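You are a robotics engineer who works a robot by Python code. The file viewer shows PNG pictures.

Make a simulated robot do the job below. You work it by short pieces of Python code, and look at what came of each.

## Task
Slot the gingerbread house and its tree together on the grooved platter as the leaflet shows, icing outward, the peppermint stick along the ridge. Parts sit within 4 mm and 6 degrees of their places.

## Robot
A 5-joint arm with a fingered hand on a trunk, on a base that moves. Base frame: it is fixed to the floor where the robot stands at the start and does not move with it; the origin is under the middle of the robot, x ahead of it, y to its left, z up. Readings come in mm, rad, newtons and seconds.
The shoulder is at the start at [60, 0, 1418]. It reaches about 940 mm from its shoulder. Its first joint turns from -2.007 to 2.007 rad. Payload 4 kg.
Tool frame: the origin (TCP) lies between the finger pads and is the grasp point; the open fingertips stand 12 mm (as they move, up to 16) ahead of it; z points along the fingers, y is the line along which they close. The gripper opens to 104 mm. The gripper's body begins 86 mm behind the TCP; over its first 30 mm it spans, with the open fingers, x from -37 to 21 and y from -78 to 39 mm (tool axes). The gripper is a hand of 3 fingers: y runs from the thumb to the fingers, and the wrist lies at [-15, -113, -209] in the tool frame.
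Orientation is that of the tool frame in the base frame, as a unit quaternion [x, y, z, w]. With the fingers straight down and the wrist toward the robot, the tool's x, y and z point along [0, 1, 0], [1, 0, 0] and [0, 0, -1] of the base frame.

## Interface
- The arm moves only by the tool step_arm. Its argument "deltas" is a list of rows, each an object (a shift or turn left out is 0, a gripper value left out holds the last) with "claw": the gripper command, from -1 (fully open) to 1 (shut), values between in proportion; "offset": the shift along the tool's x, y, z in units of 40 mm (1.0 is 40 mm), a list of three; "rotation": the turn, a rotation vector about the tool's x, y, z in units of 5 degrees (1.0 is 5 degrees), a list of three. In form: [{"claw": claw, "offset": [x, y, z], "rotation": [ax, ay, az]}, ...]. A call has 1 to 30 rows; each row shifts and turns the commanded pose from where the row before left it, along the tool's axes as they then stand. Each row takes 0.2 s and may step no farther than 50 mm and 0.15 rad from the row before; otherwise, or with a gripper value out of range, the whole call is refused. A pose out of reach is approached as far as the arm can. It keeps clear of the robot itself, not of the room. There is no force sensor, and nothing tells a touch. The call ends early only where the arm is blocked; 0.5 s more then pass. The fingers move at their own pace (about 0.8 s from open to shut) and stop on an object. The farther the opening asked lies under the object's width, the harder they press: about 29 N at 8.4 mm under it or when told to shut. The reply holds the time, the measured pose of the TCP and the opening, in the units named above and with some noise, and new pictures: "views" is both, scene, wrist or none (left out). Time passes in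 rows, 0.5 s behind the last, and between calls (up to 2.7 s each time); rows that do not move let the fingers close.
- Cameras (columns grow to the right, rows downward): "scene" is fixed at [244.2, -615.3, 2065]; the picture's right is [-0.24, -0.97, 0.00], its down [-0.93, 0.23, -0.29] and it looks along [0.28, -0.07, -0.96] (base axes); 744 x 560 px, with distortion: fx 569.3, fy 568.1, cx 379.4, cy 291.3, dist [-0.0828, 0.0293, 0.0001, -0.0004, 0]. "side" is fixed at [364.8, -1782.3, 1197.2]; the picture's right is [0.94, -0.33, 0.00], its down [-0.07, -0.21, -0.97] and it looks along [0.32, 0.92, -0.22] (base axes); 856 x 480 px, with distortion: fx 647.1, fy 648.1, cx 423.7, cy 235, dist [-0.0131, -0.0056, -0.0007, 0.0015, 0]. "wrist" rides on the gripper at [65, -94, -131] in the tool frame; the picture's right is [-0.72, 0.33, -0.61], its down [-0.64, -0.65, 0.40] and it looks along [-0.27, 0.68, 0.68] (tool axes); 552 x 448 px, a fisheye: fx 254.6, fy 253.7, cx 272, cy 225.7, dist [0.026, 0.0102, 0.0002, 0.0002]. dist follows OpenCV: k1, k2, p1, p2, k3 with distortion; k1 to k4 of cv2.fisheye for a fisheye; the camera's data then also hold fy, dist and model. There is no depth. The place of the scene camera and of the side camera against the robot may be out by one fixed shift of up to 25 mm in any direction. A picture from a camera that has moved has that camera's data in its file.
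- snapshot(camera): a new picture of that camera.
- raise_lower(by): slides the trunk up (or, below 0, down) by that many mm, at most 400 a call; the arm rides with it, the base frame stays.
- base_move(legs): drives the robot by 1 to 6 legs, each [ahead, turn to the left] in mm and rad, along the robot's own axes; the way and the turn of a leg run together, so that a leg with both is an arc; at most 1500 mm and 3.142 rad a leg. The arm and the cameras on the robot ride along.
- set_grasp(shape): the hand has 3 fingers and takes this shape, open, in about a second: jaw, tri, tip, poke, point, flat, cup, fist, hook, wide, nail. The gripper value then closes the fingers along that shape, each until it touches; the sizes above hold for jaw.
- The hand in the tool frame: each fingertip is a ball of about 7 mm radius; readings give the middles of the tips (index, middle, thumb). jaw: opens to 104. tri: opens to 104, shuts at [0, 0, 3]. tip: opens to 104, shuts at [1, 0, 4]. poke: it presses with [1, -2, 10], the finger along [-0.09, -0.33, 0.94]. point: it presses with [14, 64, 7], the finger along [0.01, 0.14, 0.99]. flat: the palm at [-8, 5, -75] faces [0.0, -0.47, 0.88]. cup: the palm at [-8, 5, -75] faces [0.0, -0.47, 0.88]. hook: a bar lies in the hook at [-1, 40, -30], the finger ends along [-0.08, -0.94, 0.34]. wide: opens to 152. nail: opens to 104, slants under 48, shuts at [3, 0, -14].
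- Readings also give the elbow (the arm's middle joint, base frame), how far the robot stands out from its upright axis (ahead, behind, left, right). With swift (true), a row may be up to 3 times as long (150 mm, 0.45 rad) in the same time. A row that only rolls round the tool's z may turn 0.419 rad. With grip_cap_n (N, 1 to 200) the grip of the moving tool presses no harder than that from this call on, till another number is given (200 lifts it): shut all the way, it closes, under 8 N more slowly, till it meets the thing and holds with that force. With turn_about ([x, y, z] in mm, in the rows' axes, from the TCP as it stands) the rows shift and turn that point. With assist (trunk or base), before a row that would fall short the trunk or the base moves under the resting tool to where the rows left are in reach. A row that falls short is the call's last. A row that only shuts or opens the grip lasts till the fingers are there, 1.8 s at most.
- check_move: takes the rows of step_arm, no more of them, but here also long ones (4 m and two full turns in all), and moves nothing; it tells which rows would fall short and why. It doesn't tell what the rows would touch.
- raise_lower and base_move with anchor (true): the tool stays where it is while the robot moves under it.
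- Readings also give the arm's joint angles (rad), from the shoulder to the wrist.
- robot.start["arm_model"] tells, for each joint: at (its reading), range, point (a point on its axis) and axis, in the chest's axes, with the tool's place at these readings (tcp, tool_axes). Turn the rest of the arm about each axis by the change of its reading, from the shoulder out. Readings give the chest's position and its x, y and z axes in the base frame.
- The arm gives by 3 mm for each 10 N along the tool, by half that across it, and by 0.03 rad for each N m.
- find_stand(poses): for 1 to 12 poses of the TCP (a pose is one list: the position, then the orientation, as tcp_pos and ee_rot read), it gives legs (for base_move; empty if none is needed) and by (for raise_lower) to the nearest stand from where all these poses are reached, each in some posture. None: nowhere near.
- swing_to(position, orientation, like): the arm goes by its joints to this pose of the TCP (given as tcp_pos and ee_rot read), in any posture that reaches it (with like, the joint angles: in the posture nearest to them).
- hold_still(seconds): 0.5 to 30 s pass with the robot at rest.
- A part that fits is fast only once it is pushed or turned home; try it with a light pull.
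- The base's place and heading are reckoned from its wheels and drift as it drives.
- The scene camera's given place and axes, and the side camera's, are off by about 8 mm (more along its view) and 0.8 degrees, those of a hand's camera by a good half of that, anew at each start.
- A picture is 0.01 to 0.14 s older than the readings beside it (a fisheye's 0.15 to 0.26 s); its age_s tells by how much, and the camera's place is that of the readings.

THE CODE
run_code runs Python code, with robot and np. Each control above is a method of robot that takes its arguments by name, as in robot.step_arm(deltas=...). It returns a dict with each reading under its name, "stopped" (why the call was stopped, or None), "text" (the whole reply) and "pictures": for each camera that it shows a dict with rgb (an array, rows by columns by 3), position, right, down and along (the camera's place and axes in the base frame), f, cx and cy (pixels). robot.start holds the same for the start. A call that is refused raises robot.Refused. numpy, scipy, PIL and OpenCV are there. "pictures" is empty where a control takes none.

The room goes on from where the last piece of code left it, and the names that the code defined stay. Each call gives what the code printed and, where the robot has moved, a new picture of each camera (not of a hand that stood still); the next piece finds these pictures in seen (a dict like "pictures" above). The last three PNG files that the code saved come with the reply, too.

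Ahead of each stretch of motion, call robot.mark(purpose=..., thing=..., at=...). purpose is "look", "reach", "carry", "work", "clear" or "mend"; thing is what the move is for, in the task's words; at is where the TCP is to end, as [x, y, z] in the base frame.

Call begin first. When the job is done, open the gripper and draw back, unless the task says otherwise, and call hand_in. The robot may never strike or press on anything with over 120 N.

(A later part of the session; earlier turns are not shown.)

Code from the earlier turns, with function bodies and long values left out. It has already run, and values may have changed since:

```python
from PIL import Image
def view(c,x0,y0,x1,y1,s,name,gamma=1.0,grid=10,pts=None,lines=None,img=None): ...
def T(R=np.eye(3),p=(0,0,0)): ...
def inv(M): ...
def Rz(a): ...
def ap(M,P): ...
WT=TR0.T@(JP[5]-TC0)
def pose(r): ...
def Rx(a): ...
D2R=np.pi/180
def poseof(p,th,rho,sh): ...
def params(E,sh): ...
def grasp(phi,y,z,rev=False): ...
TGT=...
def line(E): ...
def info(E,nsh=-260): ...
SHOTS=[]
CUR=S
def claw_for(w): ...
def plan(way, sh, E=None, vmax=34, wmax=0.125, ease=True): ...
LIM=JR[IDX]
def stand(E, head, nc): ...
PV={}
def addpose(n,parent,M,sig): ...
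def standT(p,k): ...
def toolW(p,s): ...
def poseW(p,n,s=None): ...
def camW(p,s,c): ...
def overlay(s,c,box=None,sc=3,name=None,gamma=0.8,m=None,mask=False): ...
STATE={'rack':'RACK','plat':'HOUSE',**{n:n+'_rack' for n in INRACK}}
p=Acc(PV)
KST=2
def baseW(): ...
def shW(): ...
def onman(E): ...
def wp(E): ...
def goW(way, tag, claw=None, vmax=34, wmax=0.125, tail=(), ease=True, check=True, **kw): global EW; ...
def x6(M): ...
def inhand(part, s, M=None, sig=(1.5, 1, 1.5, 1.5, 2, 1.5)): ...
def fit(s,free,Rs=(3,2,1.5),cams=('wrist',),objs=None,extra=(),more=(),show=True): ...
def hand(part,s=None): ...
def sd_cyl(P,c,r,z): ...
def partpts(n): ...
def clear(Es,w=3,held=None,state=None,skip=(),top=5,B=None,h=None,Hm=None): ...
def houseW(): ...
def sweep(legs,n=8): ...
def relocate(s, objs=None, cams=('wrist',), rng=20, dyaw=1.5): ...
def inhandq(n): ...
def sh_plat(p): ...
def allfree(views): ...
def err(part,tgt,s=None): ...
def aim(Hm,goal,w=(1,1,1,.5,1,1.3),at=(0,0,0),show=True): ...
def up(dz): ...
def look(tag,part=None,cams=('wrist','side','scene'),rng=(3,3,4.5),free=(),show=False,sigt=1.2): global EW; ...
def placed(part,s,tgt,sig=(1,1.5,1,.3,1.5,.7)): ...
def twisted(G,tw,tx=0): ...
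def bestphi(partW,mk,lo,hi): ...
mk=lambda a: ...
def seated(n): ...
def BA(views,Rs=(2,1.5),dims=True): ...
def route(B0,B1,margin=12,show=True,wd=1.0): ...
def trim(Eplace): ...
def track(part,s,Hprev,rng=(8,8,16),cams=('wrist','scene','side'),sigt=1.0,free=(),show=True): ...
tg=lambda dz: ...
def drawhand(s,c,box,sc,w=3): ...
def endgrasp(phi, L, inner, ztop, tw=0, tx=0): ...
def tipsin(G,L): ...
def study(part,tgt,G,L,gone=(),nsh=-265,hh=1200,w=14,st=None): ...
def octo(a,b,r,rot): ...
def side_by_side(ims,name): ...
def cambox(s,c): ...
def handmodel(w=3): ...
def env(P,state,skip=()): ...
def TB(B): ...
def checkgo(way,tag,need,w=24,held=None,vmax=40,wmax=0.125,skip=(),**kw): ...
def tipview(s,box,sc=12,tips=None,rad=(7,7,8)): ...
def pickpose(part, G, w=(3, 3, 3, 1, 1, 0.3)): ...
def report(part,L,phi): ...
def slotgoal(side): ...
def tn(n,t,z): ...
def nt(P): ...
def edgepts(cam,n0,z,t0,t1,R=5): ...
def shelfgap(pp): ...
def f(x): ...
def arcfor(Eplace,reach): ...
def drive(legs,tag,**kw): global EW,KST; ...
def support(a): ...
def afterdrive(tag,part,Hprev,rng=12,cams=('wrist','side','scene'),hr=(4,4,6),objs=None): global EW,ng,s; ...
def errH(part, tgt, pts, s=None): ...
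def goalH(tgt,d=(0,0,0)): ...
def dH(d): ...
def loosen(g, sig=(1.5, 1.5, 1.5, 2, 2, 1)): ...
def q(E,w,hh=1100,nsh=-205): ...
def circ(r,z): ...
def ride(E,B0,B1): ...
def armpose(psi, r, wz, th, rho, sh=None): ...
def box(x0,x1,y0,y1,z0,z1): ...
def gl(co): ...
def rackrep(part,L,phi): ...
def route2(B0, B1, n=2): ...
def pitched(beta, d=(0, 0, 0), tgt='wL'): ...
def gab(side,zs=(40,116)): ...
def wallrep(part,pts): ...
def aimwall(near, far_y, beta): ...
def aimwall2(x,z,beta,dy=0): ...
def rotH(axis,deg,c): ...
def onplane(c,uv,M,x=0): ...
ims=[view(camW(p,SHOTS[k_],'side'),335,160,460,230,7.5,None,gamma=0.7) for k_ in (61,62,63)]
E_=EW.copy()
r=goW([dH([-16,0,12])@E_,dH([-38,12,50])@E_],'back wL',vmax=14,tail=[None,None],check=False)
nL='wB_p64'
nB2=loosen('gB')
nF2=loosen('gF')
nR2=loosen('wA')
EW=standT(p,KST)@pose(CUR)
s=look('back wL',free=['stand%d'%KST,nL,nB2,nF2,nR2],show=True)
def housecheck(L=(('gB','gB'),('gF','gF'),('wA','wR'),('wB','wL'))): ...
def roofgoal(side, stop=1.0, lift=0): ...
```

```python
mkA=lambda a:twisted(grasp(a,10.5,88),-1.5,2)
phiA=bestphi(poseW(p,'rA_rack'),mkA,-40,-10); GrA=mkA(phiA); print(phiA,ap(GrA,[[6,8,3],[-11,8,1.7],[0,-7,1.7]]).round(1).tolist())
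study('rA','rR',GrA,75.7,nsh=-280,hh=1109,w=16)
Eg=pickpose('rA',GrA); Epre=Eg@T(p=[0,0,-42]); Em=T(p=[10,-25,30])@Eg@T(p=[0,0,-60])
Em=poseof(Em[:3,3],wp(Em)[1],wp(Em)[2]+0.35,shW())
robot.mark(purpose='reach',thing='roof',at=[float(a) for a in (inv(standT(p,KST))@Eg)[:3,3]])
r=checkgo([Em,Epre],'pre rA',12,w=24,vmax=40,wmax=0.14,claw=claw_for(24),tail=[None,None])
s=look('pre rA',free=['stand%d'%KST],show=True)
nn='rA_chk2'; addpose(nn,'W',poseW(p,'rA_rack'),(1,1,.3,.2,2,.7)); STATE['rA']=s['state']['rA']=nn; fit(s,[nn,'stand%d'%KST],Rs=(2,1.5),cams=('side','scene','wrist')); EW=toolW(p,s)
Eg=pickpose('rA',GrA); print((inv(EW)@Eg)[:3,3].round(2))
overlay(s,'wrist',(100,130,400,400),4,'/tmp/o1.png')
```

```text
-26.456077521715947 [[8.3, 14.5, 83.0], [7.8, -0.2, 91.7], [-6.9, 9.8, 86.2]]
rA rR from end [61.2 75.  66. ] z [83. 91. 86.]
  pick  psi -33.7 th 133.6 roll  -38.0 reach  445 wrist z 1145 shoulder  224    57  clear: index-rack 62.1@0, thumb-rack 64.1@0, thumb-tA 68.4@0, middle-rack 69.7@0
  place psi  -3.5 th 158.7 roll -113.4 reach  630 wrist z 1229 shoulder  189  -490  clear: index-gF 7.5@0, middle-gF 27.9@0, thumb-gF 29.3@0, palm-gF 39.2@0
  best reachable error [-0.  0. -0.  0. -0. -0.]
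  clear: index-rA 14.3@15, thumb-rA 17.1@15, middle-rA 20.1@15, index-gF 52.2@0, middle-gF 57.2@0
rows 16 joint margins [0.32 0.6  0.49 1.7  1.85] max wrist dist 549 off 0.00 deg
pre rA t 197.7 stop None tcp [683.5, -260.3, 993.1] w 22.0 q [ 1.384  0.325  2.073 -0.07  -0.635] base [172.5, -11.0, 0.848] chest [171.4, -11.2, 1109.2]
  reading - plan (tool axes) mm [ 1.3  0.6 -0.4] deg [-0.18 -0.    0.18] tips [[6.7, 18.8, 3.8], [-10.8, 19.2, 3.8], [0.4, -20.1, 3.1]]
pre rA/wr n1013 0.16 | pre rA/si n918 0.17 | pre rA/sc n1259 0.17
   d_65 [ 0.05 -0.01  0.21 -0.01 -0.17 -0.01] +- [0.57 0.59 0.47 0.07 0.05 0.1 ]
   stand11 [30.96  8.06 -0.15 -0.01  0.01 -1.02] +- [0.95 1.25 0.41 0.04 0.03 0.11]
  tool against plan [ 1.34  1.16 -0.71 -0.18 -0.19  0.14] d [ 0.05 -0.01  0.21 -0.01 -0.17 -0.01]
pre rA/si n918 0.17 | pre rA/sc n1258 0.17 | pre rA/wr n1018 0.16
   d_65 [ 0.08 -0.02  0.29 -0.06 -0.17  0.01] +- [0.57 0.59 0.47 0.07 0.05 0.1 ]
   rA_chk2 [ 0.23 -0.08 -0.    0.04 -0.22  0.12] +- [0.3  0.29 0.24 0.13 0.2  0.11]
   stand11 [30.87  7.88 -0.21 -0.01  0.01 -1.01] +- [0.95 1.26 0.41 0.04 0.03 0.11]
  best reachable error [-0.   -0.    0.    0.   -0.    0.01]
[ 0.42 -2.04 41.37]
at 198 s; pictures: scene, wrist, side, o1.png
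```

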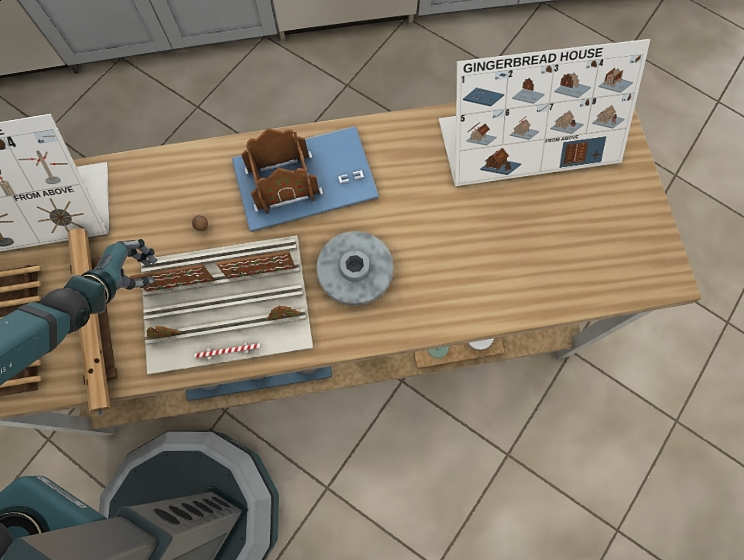

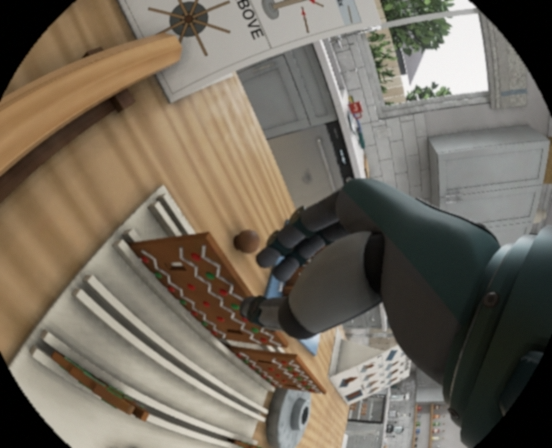

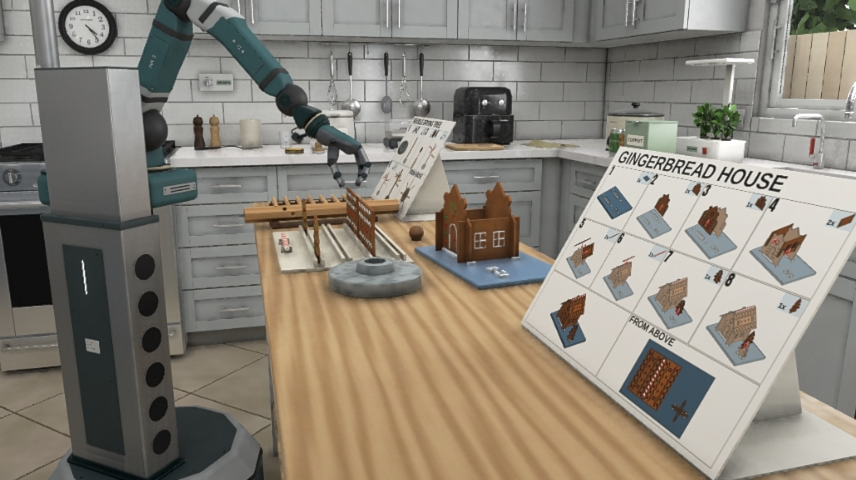

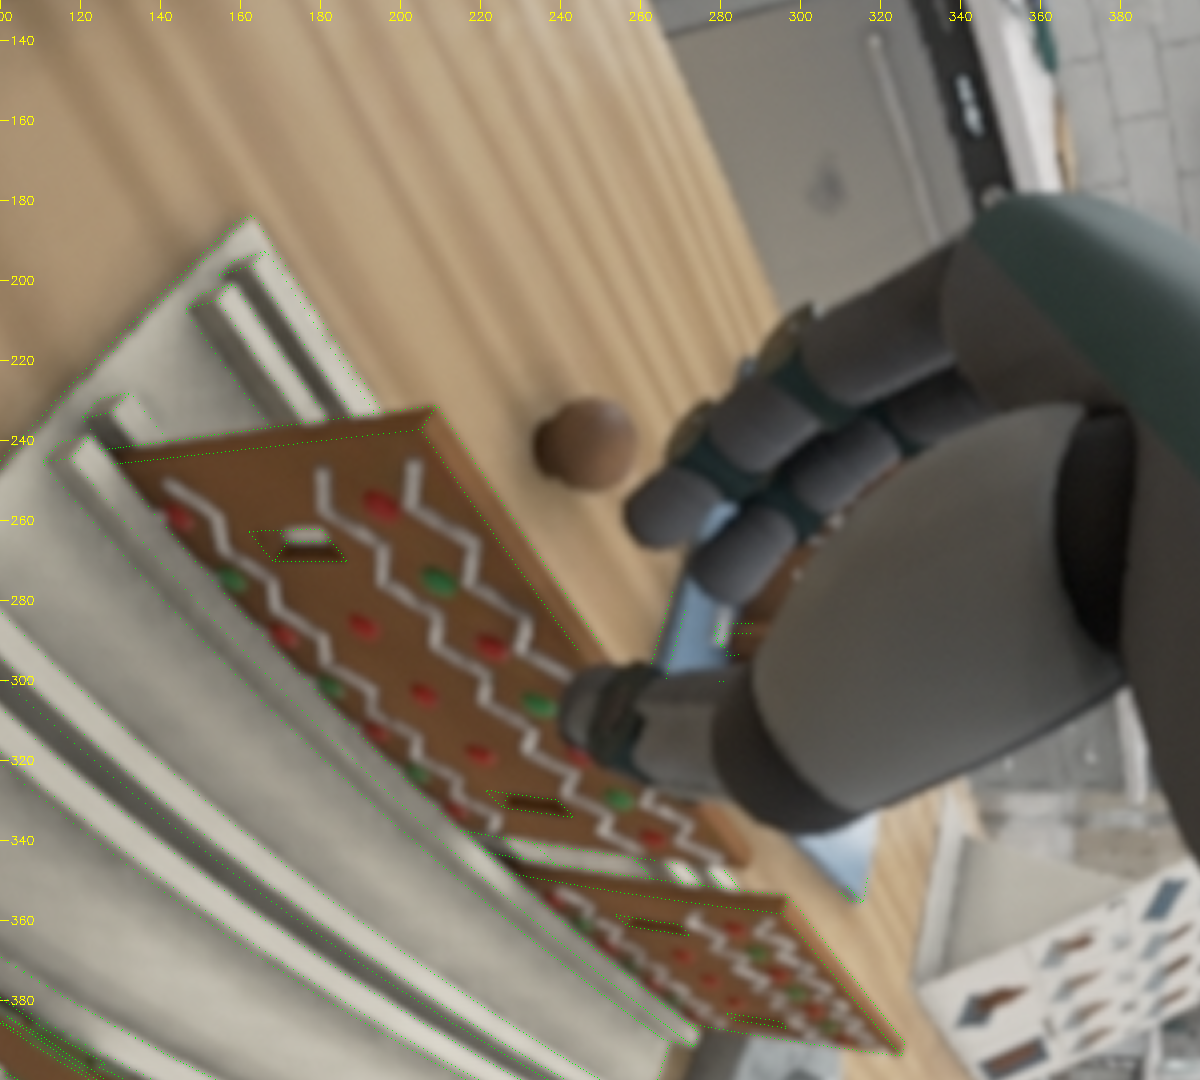

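```python
c=camW(p,s,'wrist'); MR=poseW(p,STATE['rA'])
for uv in ((195,256.5),(210,275),(222,291),(235,306),(255,330),(263,340),(203,245),(203,257),(218,266),(217,276),(231,284),(230,292),(180,247),(181,259),(196,267),(195,276),(209,284),(191,287),(206,303),(220,318),(141,251),(155,259),(145,259)): print(uv,onplane(c,np.array(uv,float),MR,-3.8).round(1),end='; ')
print()
mkA=lambda a:twisted(grasp(a,-9.5,87.5),-1.5,2)
phiA=bestphi(poseW(p,STATE['rA']),mkA,-40,-10); GrA=mkA(phiA); print(phiA,ap(GrA,[[6,8,3],[-11,8,1.7],[0,-7,1.7]]).round(1).tolist())
study('rA','rR',GrA,75.7,nsh=-280,hh=1109,w=16)
```

```text
(195, 256.5) [60.7 85.6]; (210, 275) [41.1 86.3]; (222, 291) [21.8 85.6]; (235, 306) [ 1.2 86.3]; (255, 330) [-39.5  85.8]; (263, 340) [-60.5  84.8]; (203, 245) [ 70.4 100.2]; (203, 257) [59.8 92.7]; (218, 266) [ 50.5 100.1]; (217, 276) [40.  92.4]; (231, 284) [30.9 99.7]; (230, 292) [20.9 92.9]; (180, 247) [70.5 78.1]; (181, 259) [58.8 69.5]; (196, 267) [50.  78.6]; (195, 276) [39.7 69.8]; (209, 284) [30.3 77.9]; (191, 287) [25.2 53.8]; (206, 303) [ 2.2 54.7]; (220, 318) [-22.8  54.8]; (141, 251) [69.7 27.8]; (155, 259) [60.  38.1]; (145, 259) [60.4 23.8]; 
-28.4097294113178 [[8.3, -5.7, 82.4], [7.8, -20.0, 91.6], [-6.9, -10.3, 85.7]]
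rA rR from end [70.  55.  65.3] z [82. 90. 85.]
  pick  psi -35.3 th 132.7 roll  -40.3 reach  453 wrist z 1141 shoulder  224    58  clear: index-rack 61.5@0, thumb-rack 63.6@0, middle-rack 69.6@0, thumb-tA 70.6@0
  place psi  -1.8 th 157.3 roll -113.0 reach  644 wrist z 1226 shoulder  187  -510  clear: middle-gB 19.4@0, index-gF 21.8@0, thumb-gB 33.1@0, index-gB 34.4@0
at 198 s; pictures: none, as the robot has not moved
```

```python
mkA=lambda a:twisted(grasp(a,-9.2,90.3),-1.5,2)
phiA=bestphi(poseW(p,STATE['rA']),mkA,-40,-10); GrA=mkA(phiA)
Eg=pickpose('rA',GrA); Em=Eg@T(p=[0,0,-22])
r=goW([Em,Eg],'down rA',claw=(claw_for(22),claw_for(17)),vmax=13,tail=[None,None],check=False)
s=look('down rA',free=['stand%d'%KST],show=False)
def rackrep(part,phi):
    Gr=inv(poseW(p,STATE[part],SHOTS[-1]))@EW; tp=ap(Gr,[[6,8,3],[-11,8,1.7],[0,-7,1.7]]); print('  tips y',tp[:,1].round(1),'z',tp[:,2].round(1),'across',Gr[0,3].round(2),'| in hand',x6(inv(Gr)@grasp(phi,*Gr[1:3,3]))[3:].round(1)); return Gr
Gr=rackrep('rA',phiA); e_=Gr[:3,3]-GrA[:3,3]; print(e_.round(2))
assert np.abs(e_).max()<2.2
r=goW([],'shut rA',tail=[claw_for(11),claw_for(6),1.0,None])
s=look('grip rA',free=['stand%d'%KST],show=False); rackrep('rA',phiA); print(CUR['fingertips'],CUR['grip_width'])
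inhand('rA',s)
robot.mark(purpose='carry',thing='roof',at=ap(inv(standT(p,KST))@goalH('rR')@GrA,[0,0,0]).tolist())
r=goW([up(30)@EW],'lift rA',vmax=10,tail=[None,None],check=False)
s=look('lift rA','rA',rng=(6,6,9),cams=('wrist','scene','side'),show=True); report('rA',75.7,phiA)
overlay(s,'wrist',(100,180,360,400),4,'/tmp/o1.png')
```

```text
best reachable error [ 0. -0.  0. -0. -0.  0.]
rows 6 joint margins [0.52 0.65 0.49 1.84 2.3 ] max wrist dist 428 off 0.00 deg
down rA t 199.7 stop None tcp [679.7, -298.0, 957.7] w 15.8 q [ 1.438  0.438  2.033 -0.155 -0.703] base [172.5, -11.0, 0.848] chest [171.4, -11.2, 1109.2]
  reading - plan (tool axes) mm [-0.6 -2.5  0.6] deg [ 0.33 -0.01 -0.05] tips [[6.2, 15.1, 3.6], [-10.4, 15.6, 4.0], [-0.5, -16.1, 3.1]]
  tool against plan [-0.47 -1.64  0.52  0.33  0.   -0.06] d [-0.    0.02  0.03  0.   -0.01  0.  ]
  tips y [ -4.5 -18.9  -9.1] z [85.  94.2 88.4] across -0.65 | in hand [ 1.7  0.  -1.4]
[-0.65  0.88 -0.12]
shut rA t 202.2 stop None tcp [680.7, -298.6, 958.0] w 6.0 q [ 1.44   0.44   2.033 -0.157 -0.703] base [172.5, -11.0, 0.848] chest [171.5, -11.3, 1109.2]
  reading - plan (tool axes) mm [-0.7  0.1  0.1] deg [-0.   -0.01  0.  ] tips [[5.6, 8.0, 2.4], [-10.8, 8.8, 1.6], [0.2, -7.2, 1.9]]
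  tool against plan [-0.61  0.48  0.81 -0.12 -0.02  0.1 ] d [ 0.21 -0.02  0.4  -0.17  0.    0.09]
  tips y [ -5.  -19.3  -9.5] z [84.3 93.5 87.7] across -0.84 | in hand [ 1.8  0.  -1.5]
[[5.6, 8.0, 2.4], [-10.8, 8.8, 1.6], [0.2, -7.2, 1.9]] 6.0
rows 4 joint margins [0.52 0.69 0.53 1.86 2.3 ] max wrist dist 432 off 0.00 deg
lift rA t 203.5 stop None tcp [681.6, -299.3, 988.6] w 5.9 q [ 1.438  0.379  2.019 -0.08  -0.703] base [172.5, -11.1, 0.848] chest [171.5, -11.2, 1109.2]
  reading - plan (tool axes) mm [-0.9  0.6 -0.9] deg [ 0.13 -0.01 -0.1 ] tips [[5.6, 8.0, 2.4], [-10.8, 8.8, 1.6], [0.2, -7.2, 1.9]]
lift rA/wr n1179 0.14 | lift rA/sc n1166 0.18 | lift rA/si n931 0.18
   d_68 [ 0.55 -0.3   0.71 -0.04 -0.16  0.13] +- [0.11 0.06 0.11 0.03 0.03 0.02]
   rA_h68_g [-0.13 -0.01 -0.34  1.42 -2.4   1.3 ] +- [0.05 0.23 0.3  0.14 0.08 0.1 ]
  tool against plan [ 0.09  0.31  0.08  0.12 -0.15  0.02] d [ 0.55 -0.3   0.71 -0.04 -0.16  0.13]
  tips from end [71.1 56.7 66.1] z [84.9 92.9 87. ] across [ 7.3  8.1 -7.9] | in hand [ 3.31 -2.34 -0.12]
at 204 s; pictures: scene, wrist, side, o1.png
```

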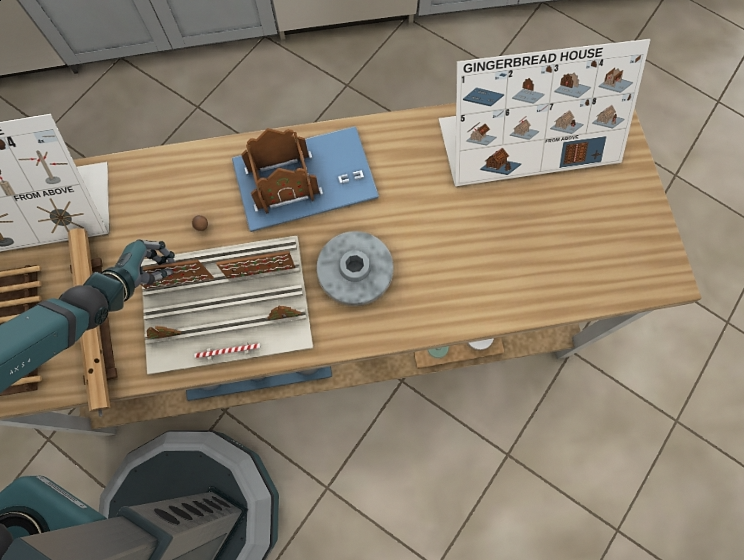

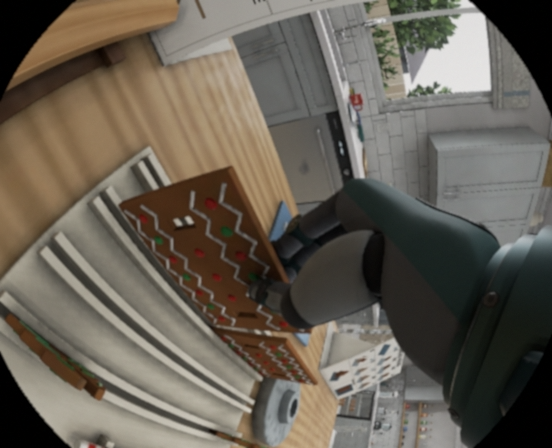

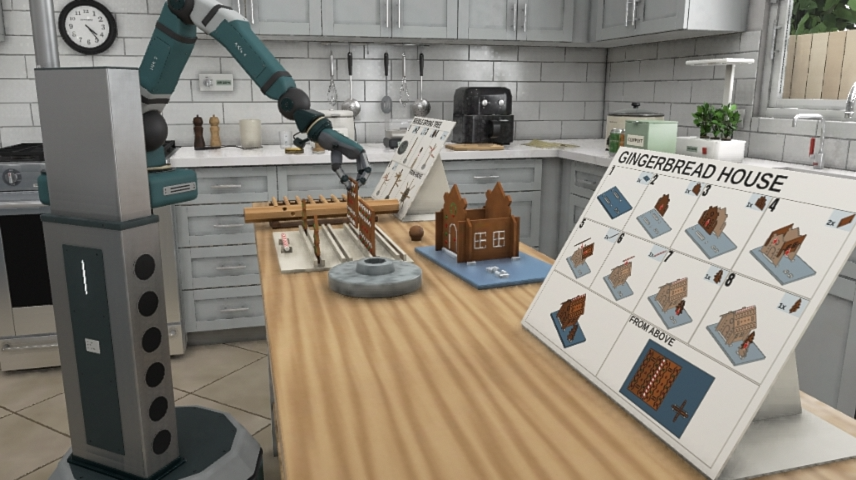

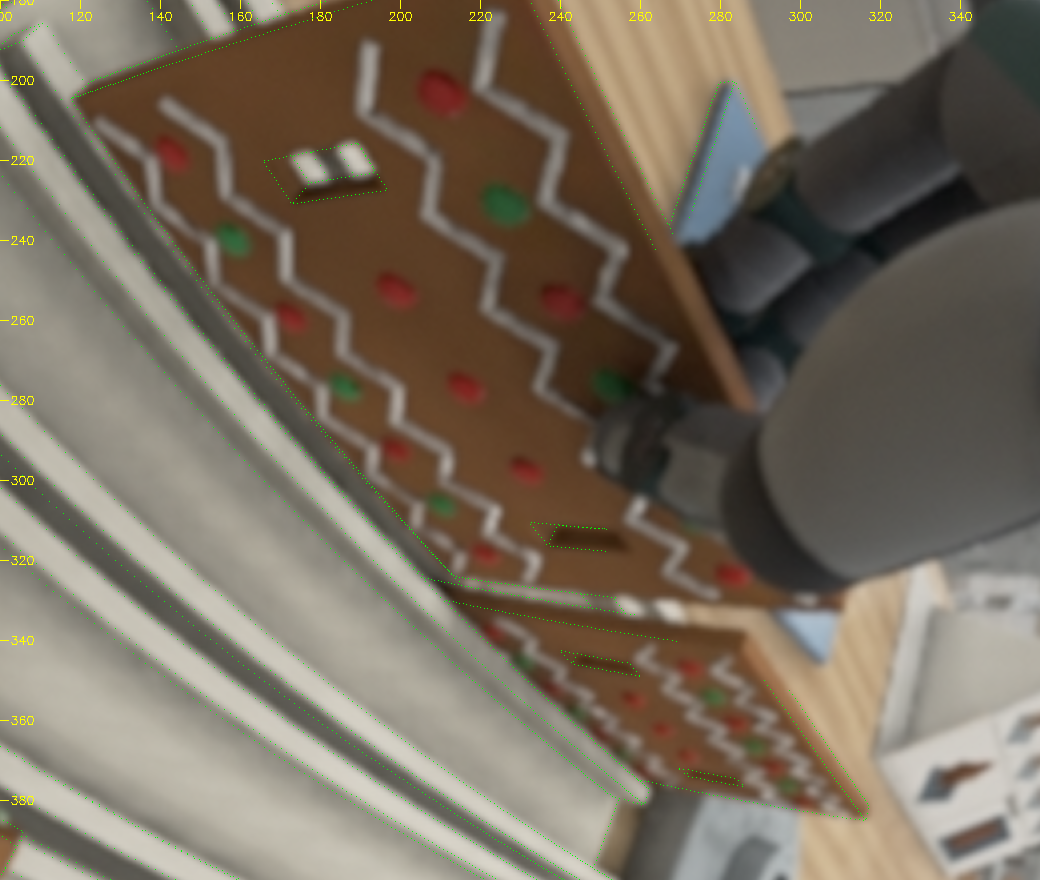

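```python
Hm=hand('rA'); Eplace=goalH('rR')@inv(Hm); print(info(Eplace,-280))
B1=stand(Eplace,86*D2R,-280); psi_,th_,rho_,_=params(Eplace,B1[:2]+60*np.array([np.cos(B1[2]),np.sin(B1[2])]))
Ea=up(75)@EW; Eb=armpose(-40,470,line(Eplace)[0][2]+95,th_/D2R,rho_/D2R)
r=checkgo([Ea,Eb],'raise rA',12,w=6,held='rA',vmax=26,wmax=0.11,tail=[None,None])
s=look('raise rA','rA',rng=(9,6,6),cams=('wrist','scene','side'),show=True); report('rA',75.7,phiA)
Hm=hand('rA'); Eplace=goalH('rR')@inv(Hm); print(info(Eplace,-280))
overlay(s,'wrist',(100,150,360,400),4,'/tmp/o1.png')
```

```text
psi  -1.4 th 160.3 roll -112.3 reach  655 wrist z 1233 shoulder  187  -514
  clear: rA-rB 24.7@2, rA-rack 25.6@0, rA-table 44.2@0, rA-tA 52.8@8, middle-rB 82.4@0
rows 16 joint margins [0.43 0.53 0.55 1.16 1.04] max wrist dist 519 off 0.00 deg
raise rA t 207.2 stop None tcp [614.7, -342.2, 1106.3] w 5.9 q [ 1.525  0.276  1.672  0.853 -1.962] base [172.5, -11.0, 0.848] chest [171.5, -11.3, 1109.2]
  reading - plan (tool axes) mm [-1.5  0.7  0.1] deg [-0.09  0.18 -0.06] tips [[4.0, 7.5, 3.0], [-11.1, 8.6, 3.2], [0.2, -6.6, 1.4]]
raise rA/wr n1117 0.15 | raise rA/sc n1124 0.19 | raise rA/si n978 0.16
   d_69 [ 0.23 -1.24 -1.18  0.12 -0.04  0.44] +- [0.12 0.16 0.13 0.03 0.02 0.02]
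   rA_h69_g [-0.44  0.63  0.47  1.42  0.4   0.38] +- [0.04 0.15 0.16 0.09 0.06 0.08]
  tool against plan [-1.08 -0.74 -0.89  0.09  0.15  0.3 ] d [ 0.23 -1.24 -1.18  0.12 -0.04  0.44]
  tips from end [70.  56.5 66.8] z [85.4 92.  87.5] across [ 6.2  7.4 -7.9] | in hand [ 4.73 -1.94  0.22]
psi   2.6 th 160.8 roll -109.0 reach  659 wrist z 1235 shoulder  184  -566
at 207 s; pictures: scene, wrist, side, o1.png
```

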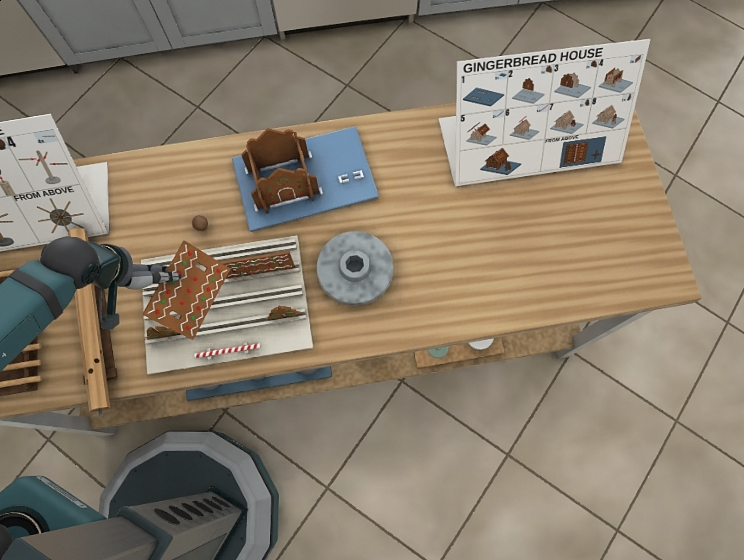

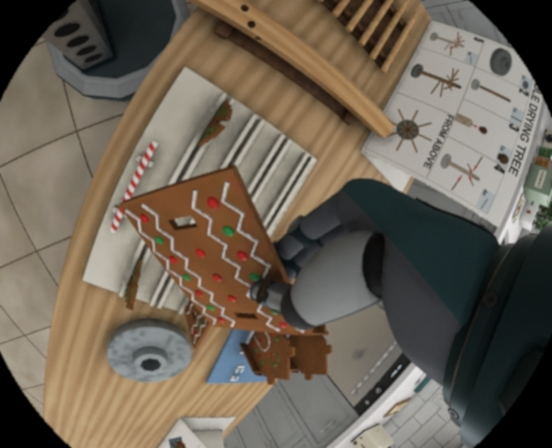

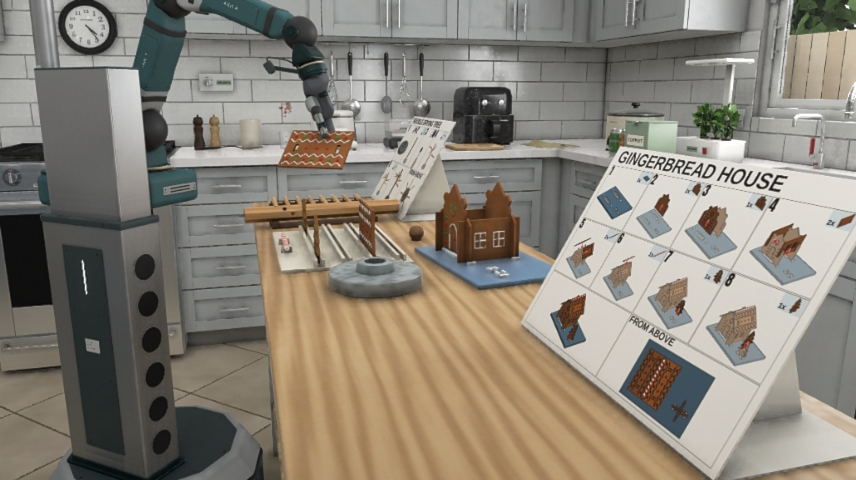

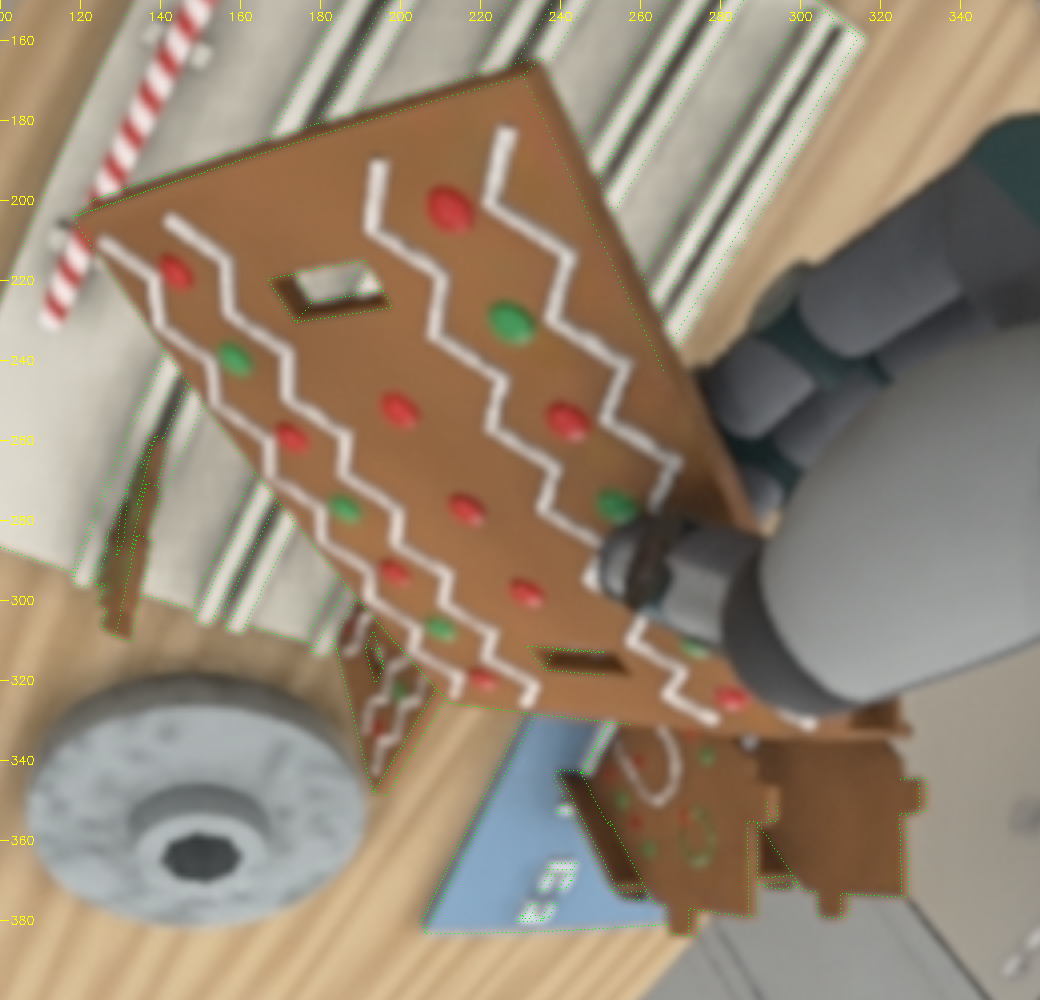

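```python
B,h=baseW(); B1=stand(Eplace,84*D2R,-278); B1[1]+=12; legs=route(B,B1,margin=18)
c2=clear(sweep(legs,12),w=6,held='rA'); assert c2>35
Hprev=hand('rA')
r=drive(legs,'drive rR')
E1=aim(Hprev,goalH('rR',(-12,-22,62)),w=(3,3,3,1,1,1),at=(0,0,52))
Pp=plan([wp(E1)],shW(),onman(EW),36); B,h=baseW(); print(len(Pp),B); c2=clear(Pp,w=6,held='rA',B=B,h=h,Hm=Hprev)
```

```text
legs [[-149.0, 53.4], [-475.0, -16.7]] min shelf gap 22 headings 54..101
  clear: rA-gF 53.9@21, rA-rB 69.2@20, rA-tA 83.9@4, rA-wB 93.6@20, rA-wA 95.8@22
drive rR t 212.5 stop None tcp [718.0, -628.4, 1107.6] w 5.6 q [ 1.525  0.272  1.676  0.853 -1.96 ] base [167.5, -630.8, 1.486] chest [166.9, -628.5, 1108.4]
  best reachable error [ 0.   -0.    0.    0.2   0.72 -0.15]
6 [ 188.056 -619.068    1.471]
  clear: index-gF 46.1@4, rA-gF 46.6@5, rA-gB 46.8@5, middle-gF 55.9@3, middle-gB 60.4@5
at 213 s; pictures: scene, wrist, side
```

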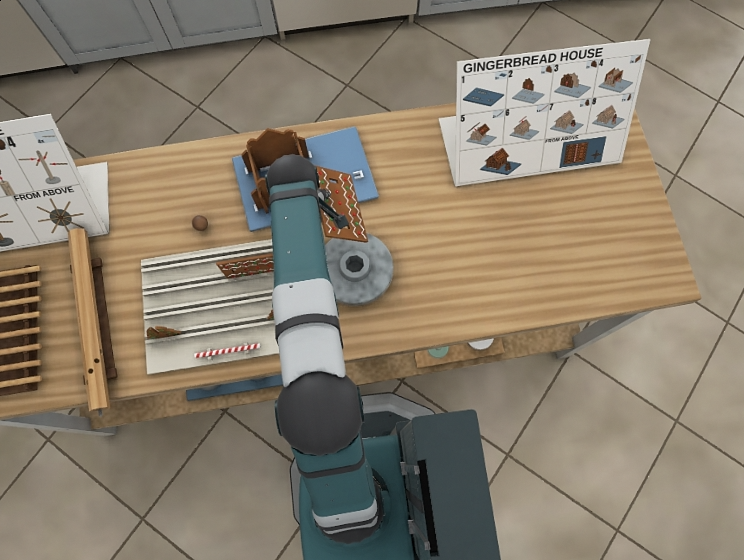

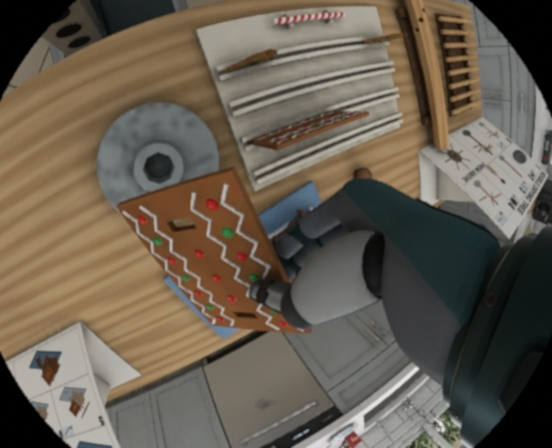

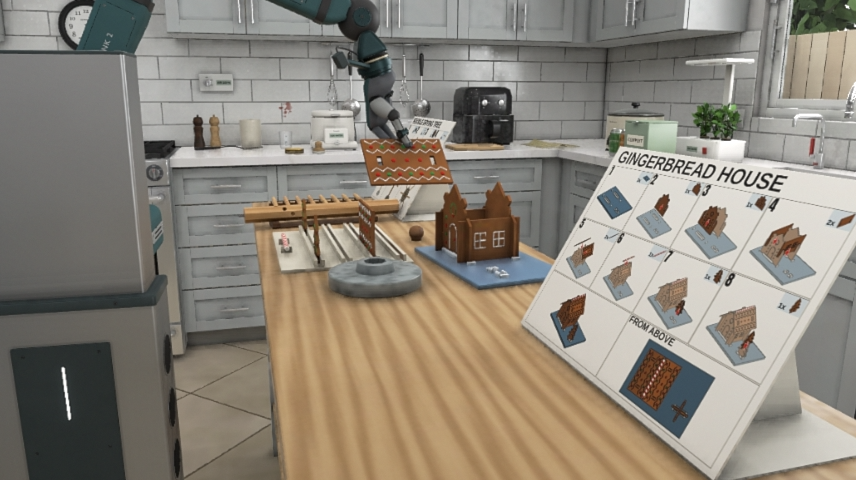

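```python
s=afterdrive('stand rR','rA',Hprev,rng=16,hr=(6,4,6)); report('rA',75.7,phiA)
Hm=hand('rA')
def rgoal(side,stop,lift): return houseW()@roofgoal(side,stop,lift)
Em=aim(Hm,T(p=[-14,0,16])@rgoal(-1,0.6,48),w=(3,3,3,1,1,1),at=(0,0,52),show=False); E1=aim(Hm,rgoal(-1,0.6,32),w=(3,3,3,1,1,1),at=(0,0,52))
r=checkgo([Em,E1],'over rR',10,w=6,held='rA',vmax=32,tail=[None,None])
s=look('over rR',part='rA',free=['stand%d'%KST],show=True); report('rA',75.7,phiA)
def holes(part,side):
    # where each gable's tab stands in the roof's frame: along the ridge from the hole's middle, up the slope from it, and the gap from the tab's top to the roof's inner face
    Mi=inv(poseW(p,STATE[part],SHOTS[-1])); A_=PV['gable'][1]; sm=52.35/np.sqrt(2); k_=13.8/np.sqrt(2); out=[]
    for g,sg in(('gF',side),('gB',-side)):
        P_=ap(Mi@poseW(p,STATE[g]),[[0,sg*(sm+k_),A_-sm+k_],[0,sg*sm,A_-sm]]); t_=P_[0]
        out.append((g,round(t_[1]-np.sign(t_[1])*49.92,2),round(t_[2]-52.85,2),'tab top gap',round(t_[0]-2.84,2),'slope gap',round(P_[1,0]-2.84,2)))
    print('  ',out,'| rot',x6(inv(rgoal(side,0,0))@inv(Mi))[3:].round(2))
holes('rA',-1)
side_by_side([overlay(s,'wrist',(90,150,330,380),4,None),overlay(s,'side',(400,130,540,270),7,None)],'/tmp/o1.png')
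```

```text
relocate [ 0.66 -6.   -6.   -0.75] 1366
stand rR/wr n1042 0.13
   d_70 [-0.03 -0.12 -0.11 -0.09  0.08 -0.03] +- [0.59 0.54 0.53 0.06 0.09 0.09]
   stand12 [14.32  4.45  0.11  0.01  0.   -1.53] +- [0.91 1.51 0.41 0.04 0.03 0.12]
stand rR/wr n1046 0.14 | stand rR/si n1031 0.18 | stand rR/sc n703 0.13
   d_70 [-0.09 -0.23 -0.23  0.02  0.05 -0.04] +- [0.59 0.53 0.53 0.06 0.09 0.09]
   stand12 [14.09  5.77  0.24 -0.   -0.01 -1.59] +- [0.9  1.51 0.41 0.04 0.03 0.12]
   rA_h70_g [ 0.06 -0.15 -0.06 -0.15  0.44 -1.51] +- [0.05 0.19 0.22 0.11 0.07 0.08]
  tips from end [71.3 56.2 66.8] z [84.7 92.2 87.4] across [ 5.9  7.3 -7.8] | in hand [ 4.56 -1.56 -1.31]
  best reachable error [ 0.   -0.    0.    0.25  0.89 -0.2 ]
  clear: rA-gF 18.2@7, rA-gB 18.5@7, index-gF 25.7@7, middle-gB 28.7@7, rA-wA 37.7@7
rows 8 joint margins [0.43 0.63 0.76 0.95 1.04] max wrist dist 669 off 0.00 deg
over rR t 214.6 stop None tcp [904.4, -579.0, 1033.0] w 5.6 q [ 1.447  0.942  0.798  1.045 -1.916] base [167.5, -630.6, 1.486] chest [166.4, -630.5, 1108.0]
  reading - plan (tool axes) mm [ 1.5 -0.3  0.5] deg [ 0.09  0.17 -0.02] tips [[5.7, 6.9, 2.9], [-11.1, 8.6, 3.2], [0.2, -6.6, 1.4]]
over rR/wr n1098 0.25 | over rR/si n895 0.16 | over rR/sc n633 0.13
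   d_71 [-0.12 -0.29 -0.29 -0.09  0.19 -0.14] +- [0.59 0.54 0.54 0.06 0.09 0.09]
   rA_h71_g [-0.13  0.13  0.32  0.14  0.01  0.17] +- [0.06 0.18 0.21 0.11 0.09 0.08]
   stand12 [13.34  4.18  0.3   0.    0.   -1.33] +- [0.84 1.78 0.42 0.04 0.03 0.12]
  tool against plan [ 0.94 -0.12  0.38 -0.03  0.31 -0.16] d [-0.12 -0.29 -0.29 -0.09  0.19 -0.14]
  tips from end [71.6 56.5 67.1] z [84.9 92.4 87.6] across [ 5.7  7.1 -7.9] | in hand [ 4.7  -1.55 -1.14]
   [('gF', np.float64(-1.02), np.float64(0.35), 'tab top gap', np.float64(16.89), 'slope gap', np.float64(30.69)), ('gB', np.float64(-1.06), np.float64(1.01), 'tab top gap', np.float64(16.98), 'slope gap', np.float64(30.77))] | rot [ 0.4   0.98 -0.05]
at 215 s; pictures: scene, wrist, side, o1.png
```

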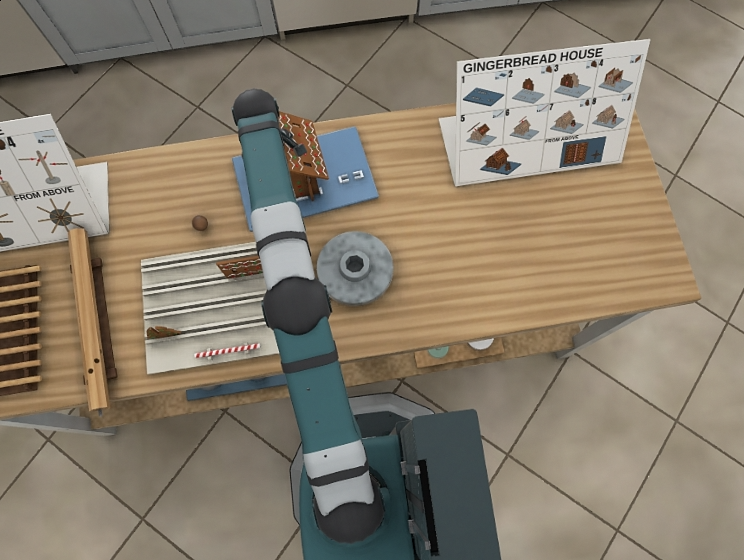

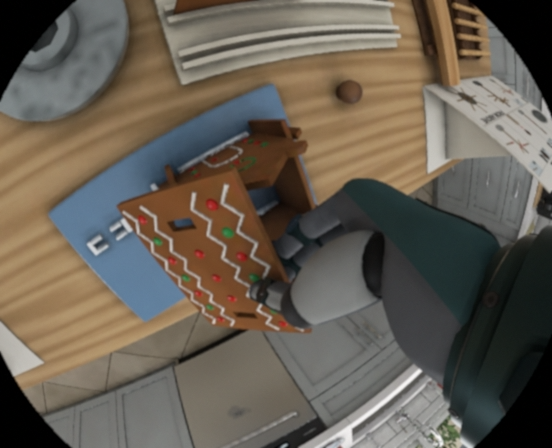

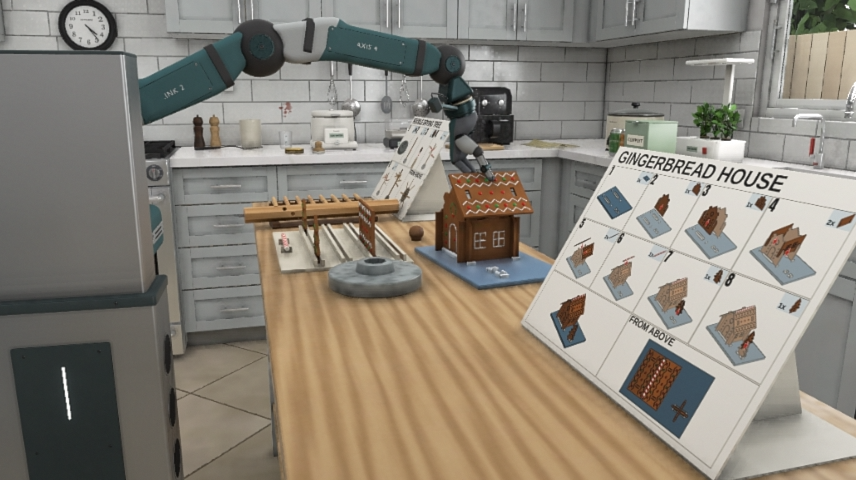

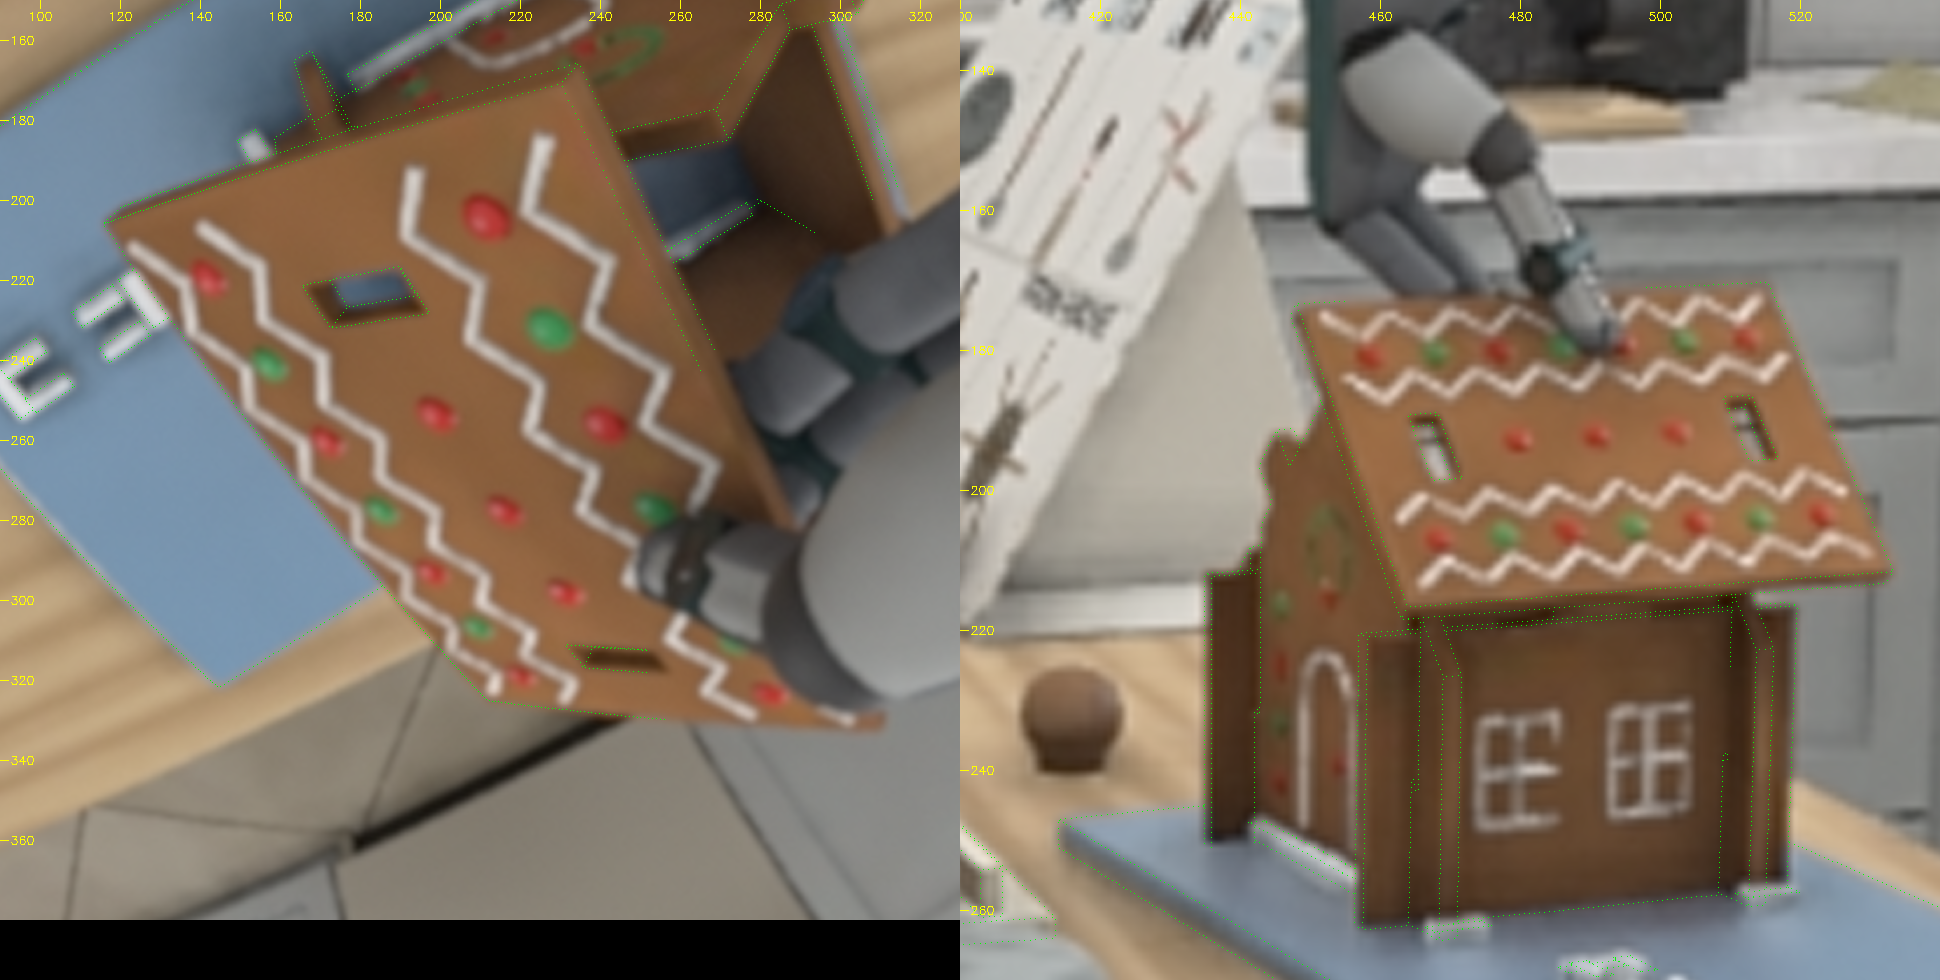

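```python
E1=aim(hand('rA'),rgoal(-1,0.3,17),w=(3,3,3,1,1,1),at=(0,0,52))
r=goW([E1],'align rR',vmax=6,tail=[None,None],check=False)
nB2=loosen('gB',(1,1,.3,.3,1,.5)); nF2=loosen('gF',(1,1,.3,.3,1,.5)); STATE.update(gB=nB2,gF=nF2)
s=look('align rR',part='rA',free=['stand%d'%KST,nB2,nF2],show=True); holes('rA',-1); print(CUR['chest axes'][2])
side_by_side([overlay(s,'wrist',(100,150,320,340),5,None),overlay(s,'side',(420,150,540,270),7,None)],'/tmp/o1.png')
```

```text
best reachable error [ 0.   -0.    0.    0.17  0.62 -0.15]
rows 4 joint margins [0.51 1.26 0.75 0.95 1.09] max wrist dist 670 off 0.00 deg
align rR t 216.1 stop None tcp [903.9, -569.3, 1023.5] w 5.6 q [ 1.433  0.942  0.824  1.014 -1.904] base [167.5, -630.6, 1.486] chest [166.6, -630.5, 1108.0]
  reading - plan (tool axes) mm [ 1.2 -0.1 -0.2] deg [ 0.02 -0.45  0.21] tips [[5.7, 6.9, 2.9], [-11.1, 8.6, 3.2], [0.2, -6.6, 1.4]]
align rR/wr n1120 0.22 | align rR/si n881 0.17 | align rR/sc n631 0.13
   d_72 [-0.08 -0.19 -0.19  0.09  0.07 -0.09] +- [0.58 0.54 0.54 0.06 0.09 0.09]
   rA_h72_g [ 0.04  0.04 -0.03  0.04  0.07 -0.19] +- [0.06 0.19 0.22 0.11 0.08 0.1 ]
   stand12 [15.63  6.82  0.19 -0.01 -0.01 -1.49] +- [0.84 1.78 0.42 0.04 0.03 0.12]
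   gB_q72 [ 0.04 -0.09  0.02  0.03 -0.18 -0.03] +- [0.74 0.91 0.3  0.29 0.68 0.45]
   gF_q72 [-0.3  -0.02  0.03  0.14  0.37  0.05] +- [0.23 0.31 0.25 0.15 0.13 0.12]
  tool against plan [ 0.04  0.26 -0.72  0.14 -0.32  0.05] d [-0.08 -0.19 -0.19  0.09  0.07 -0.09]
   [('gF', np.float64(1.47), np.float64(-1.22), 'tab top gap', np.float64(2.17), 'slope gap', np.float64(15.97)), ('gB', np.float64(1.66), np.float64(-0.81), 'tab top gap', np.float64(2.81), 'slope gap', np.float64(16.61))] | rot [ 0.19  0.85 -0.41]
[0.0004, 0.0, 1.0]
at 216 s; pictures: scene, wrist, side, o1.png
```

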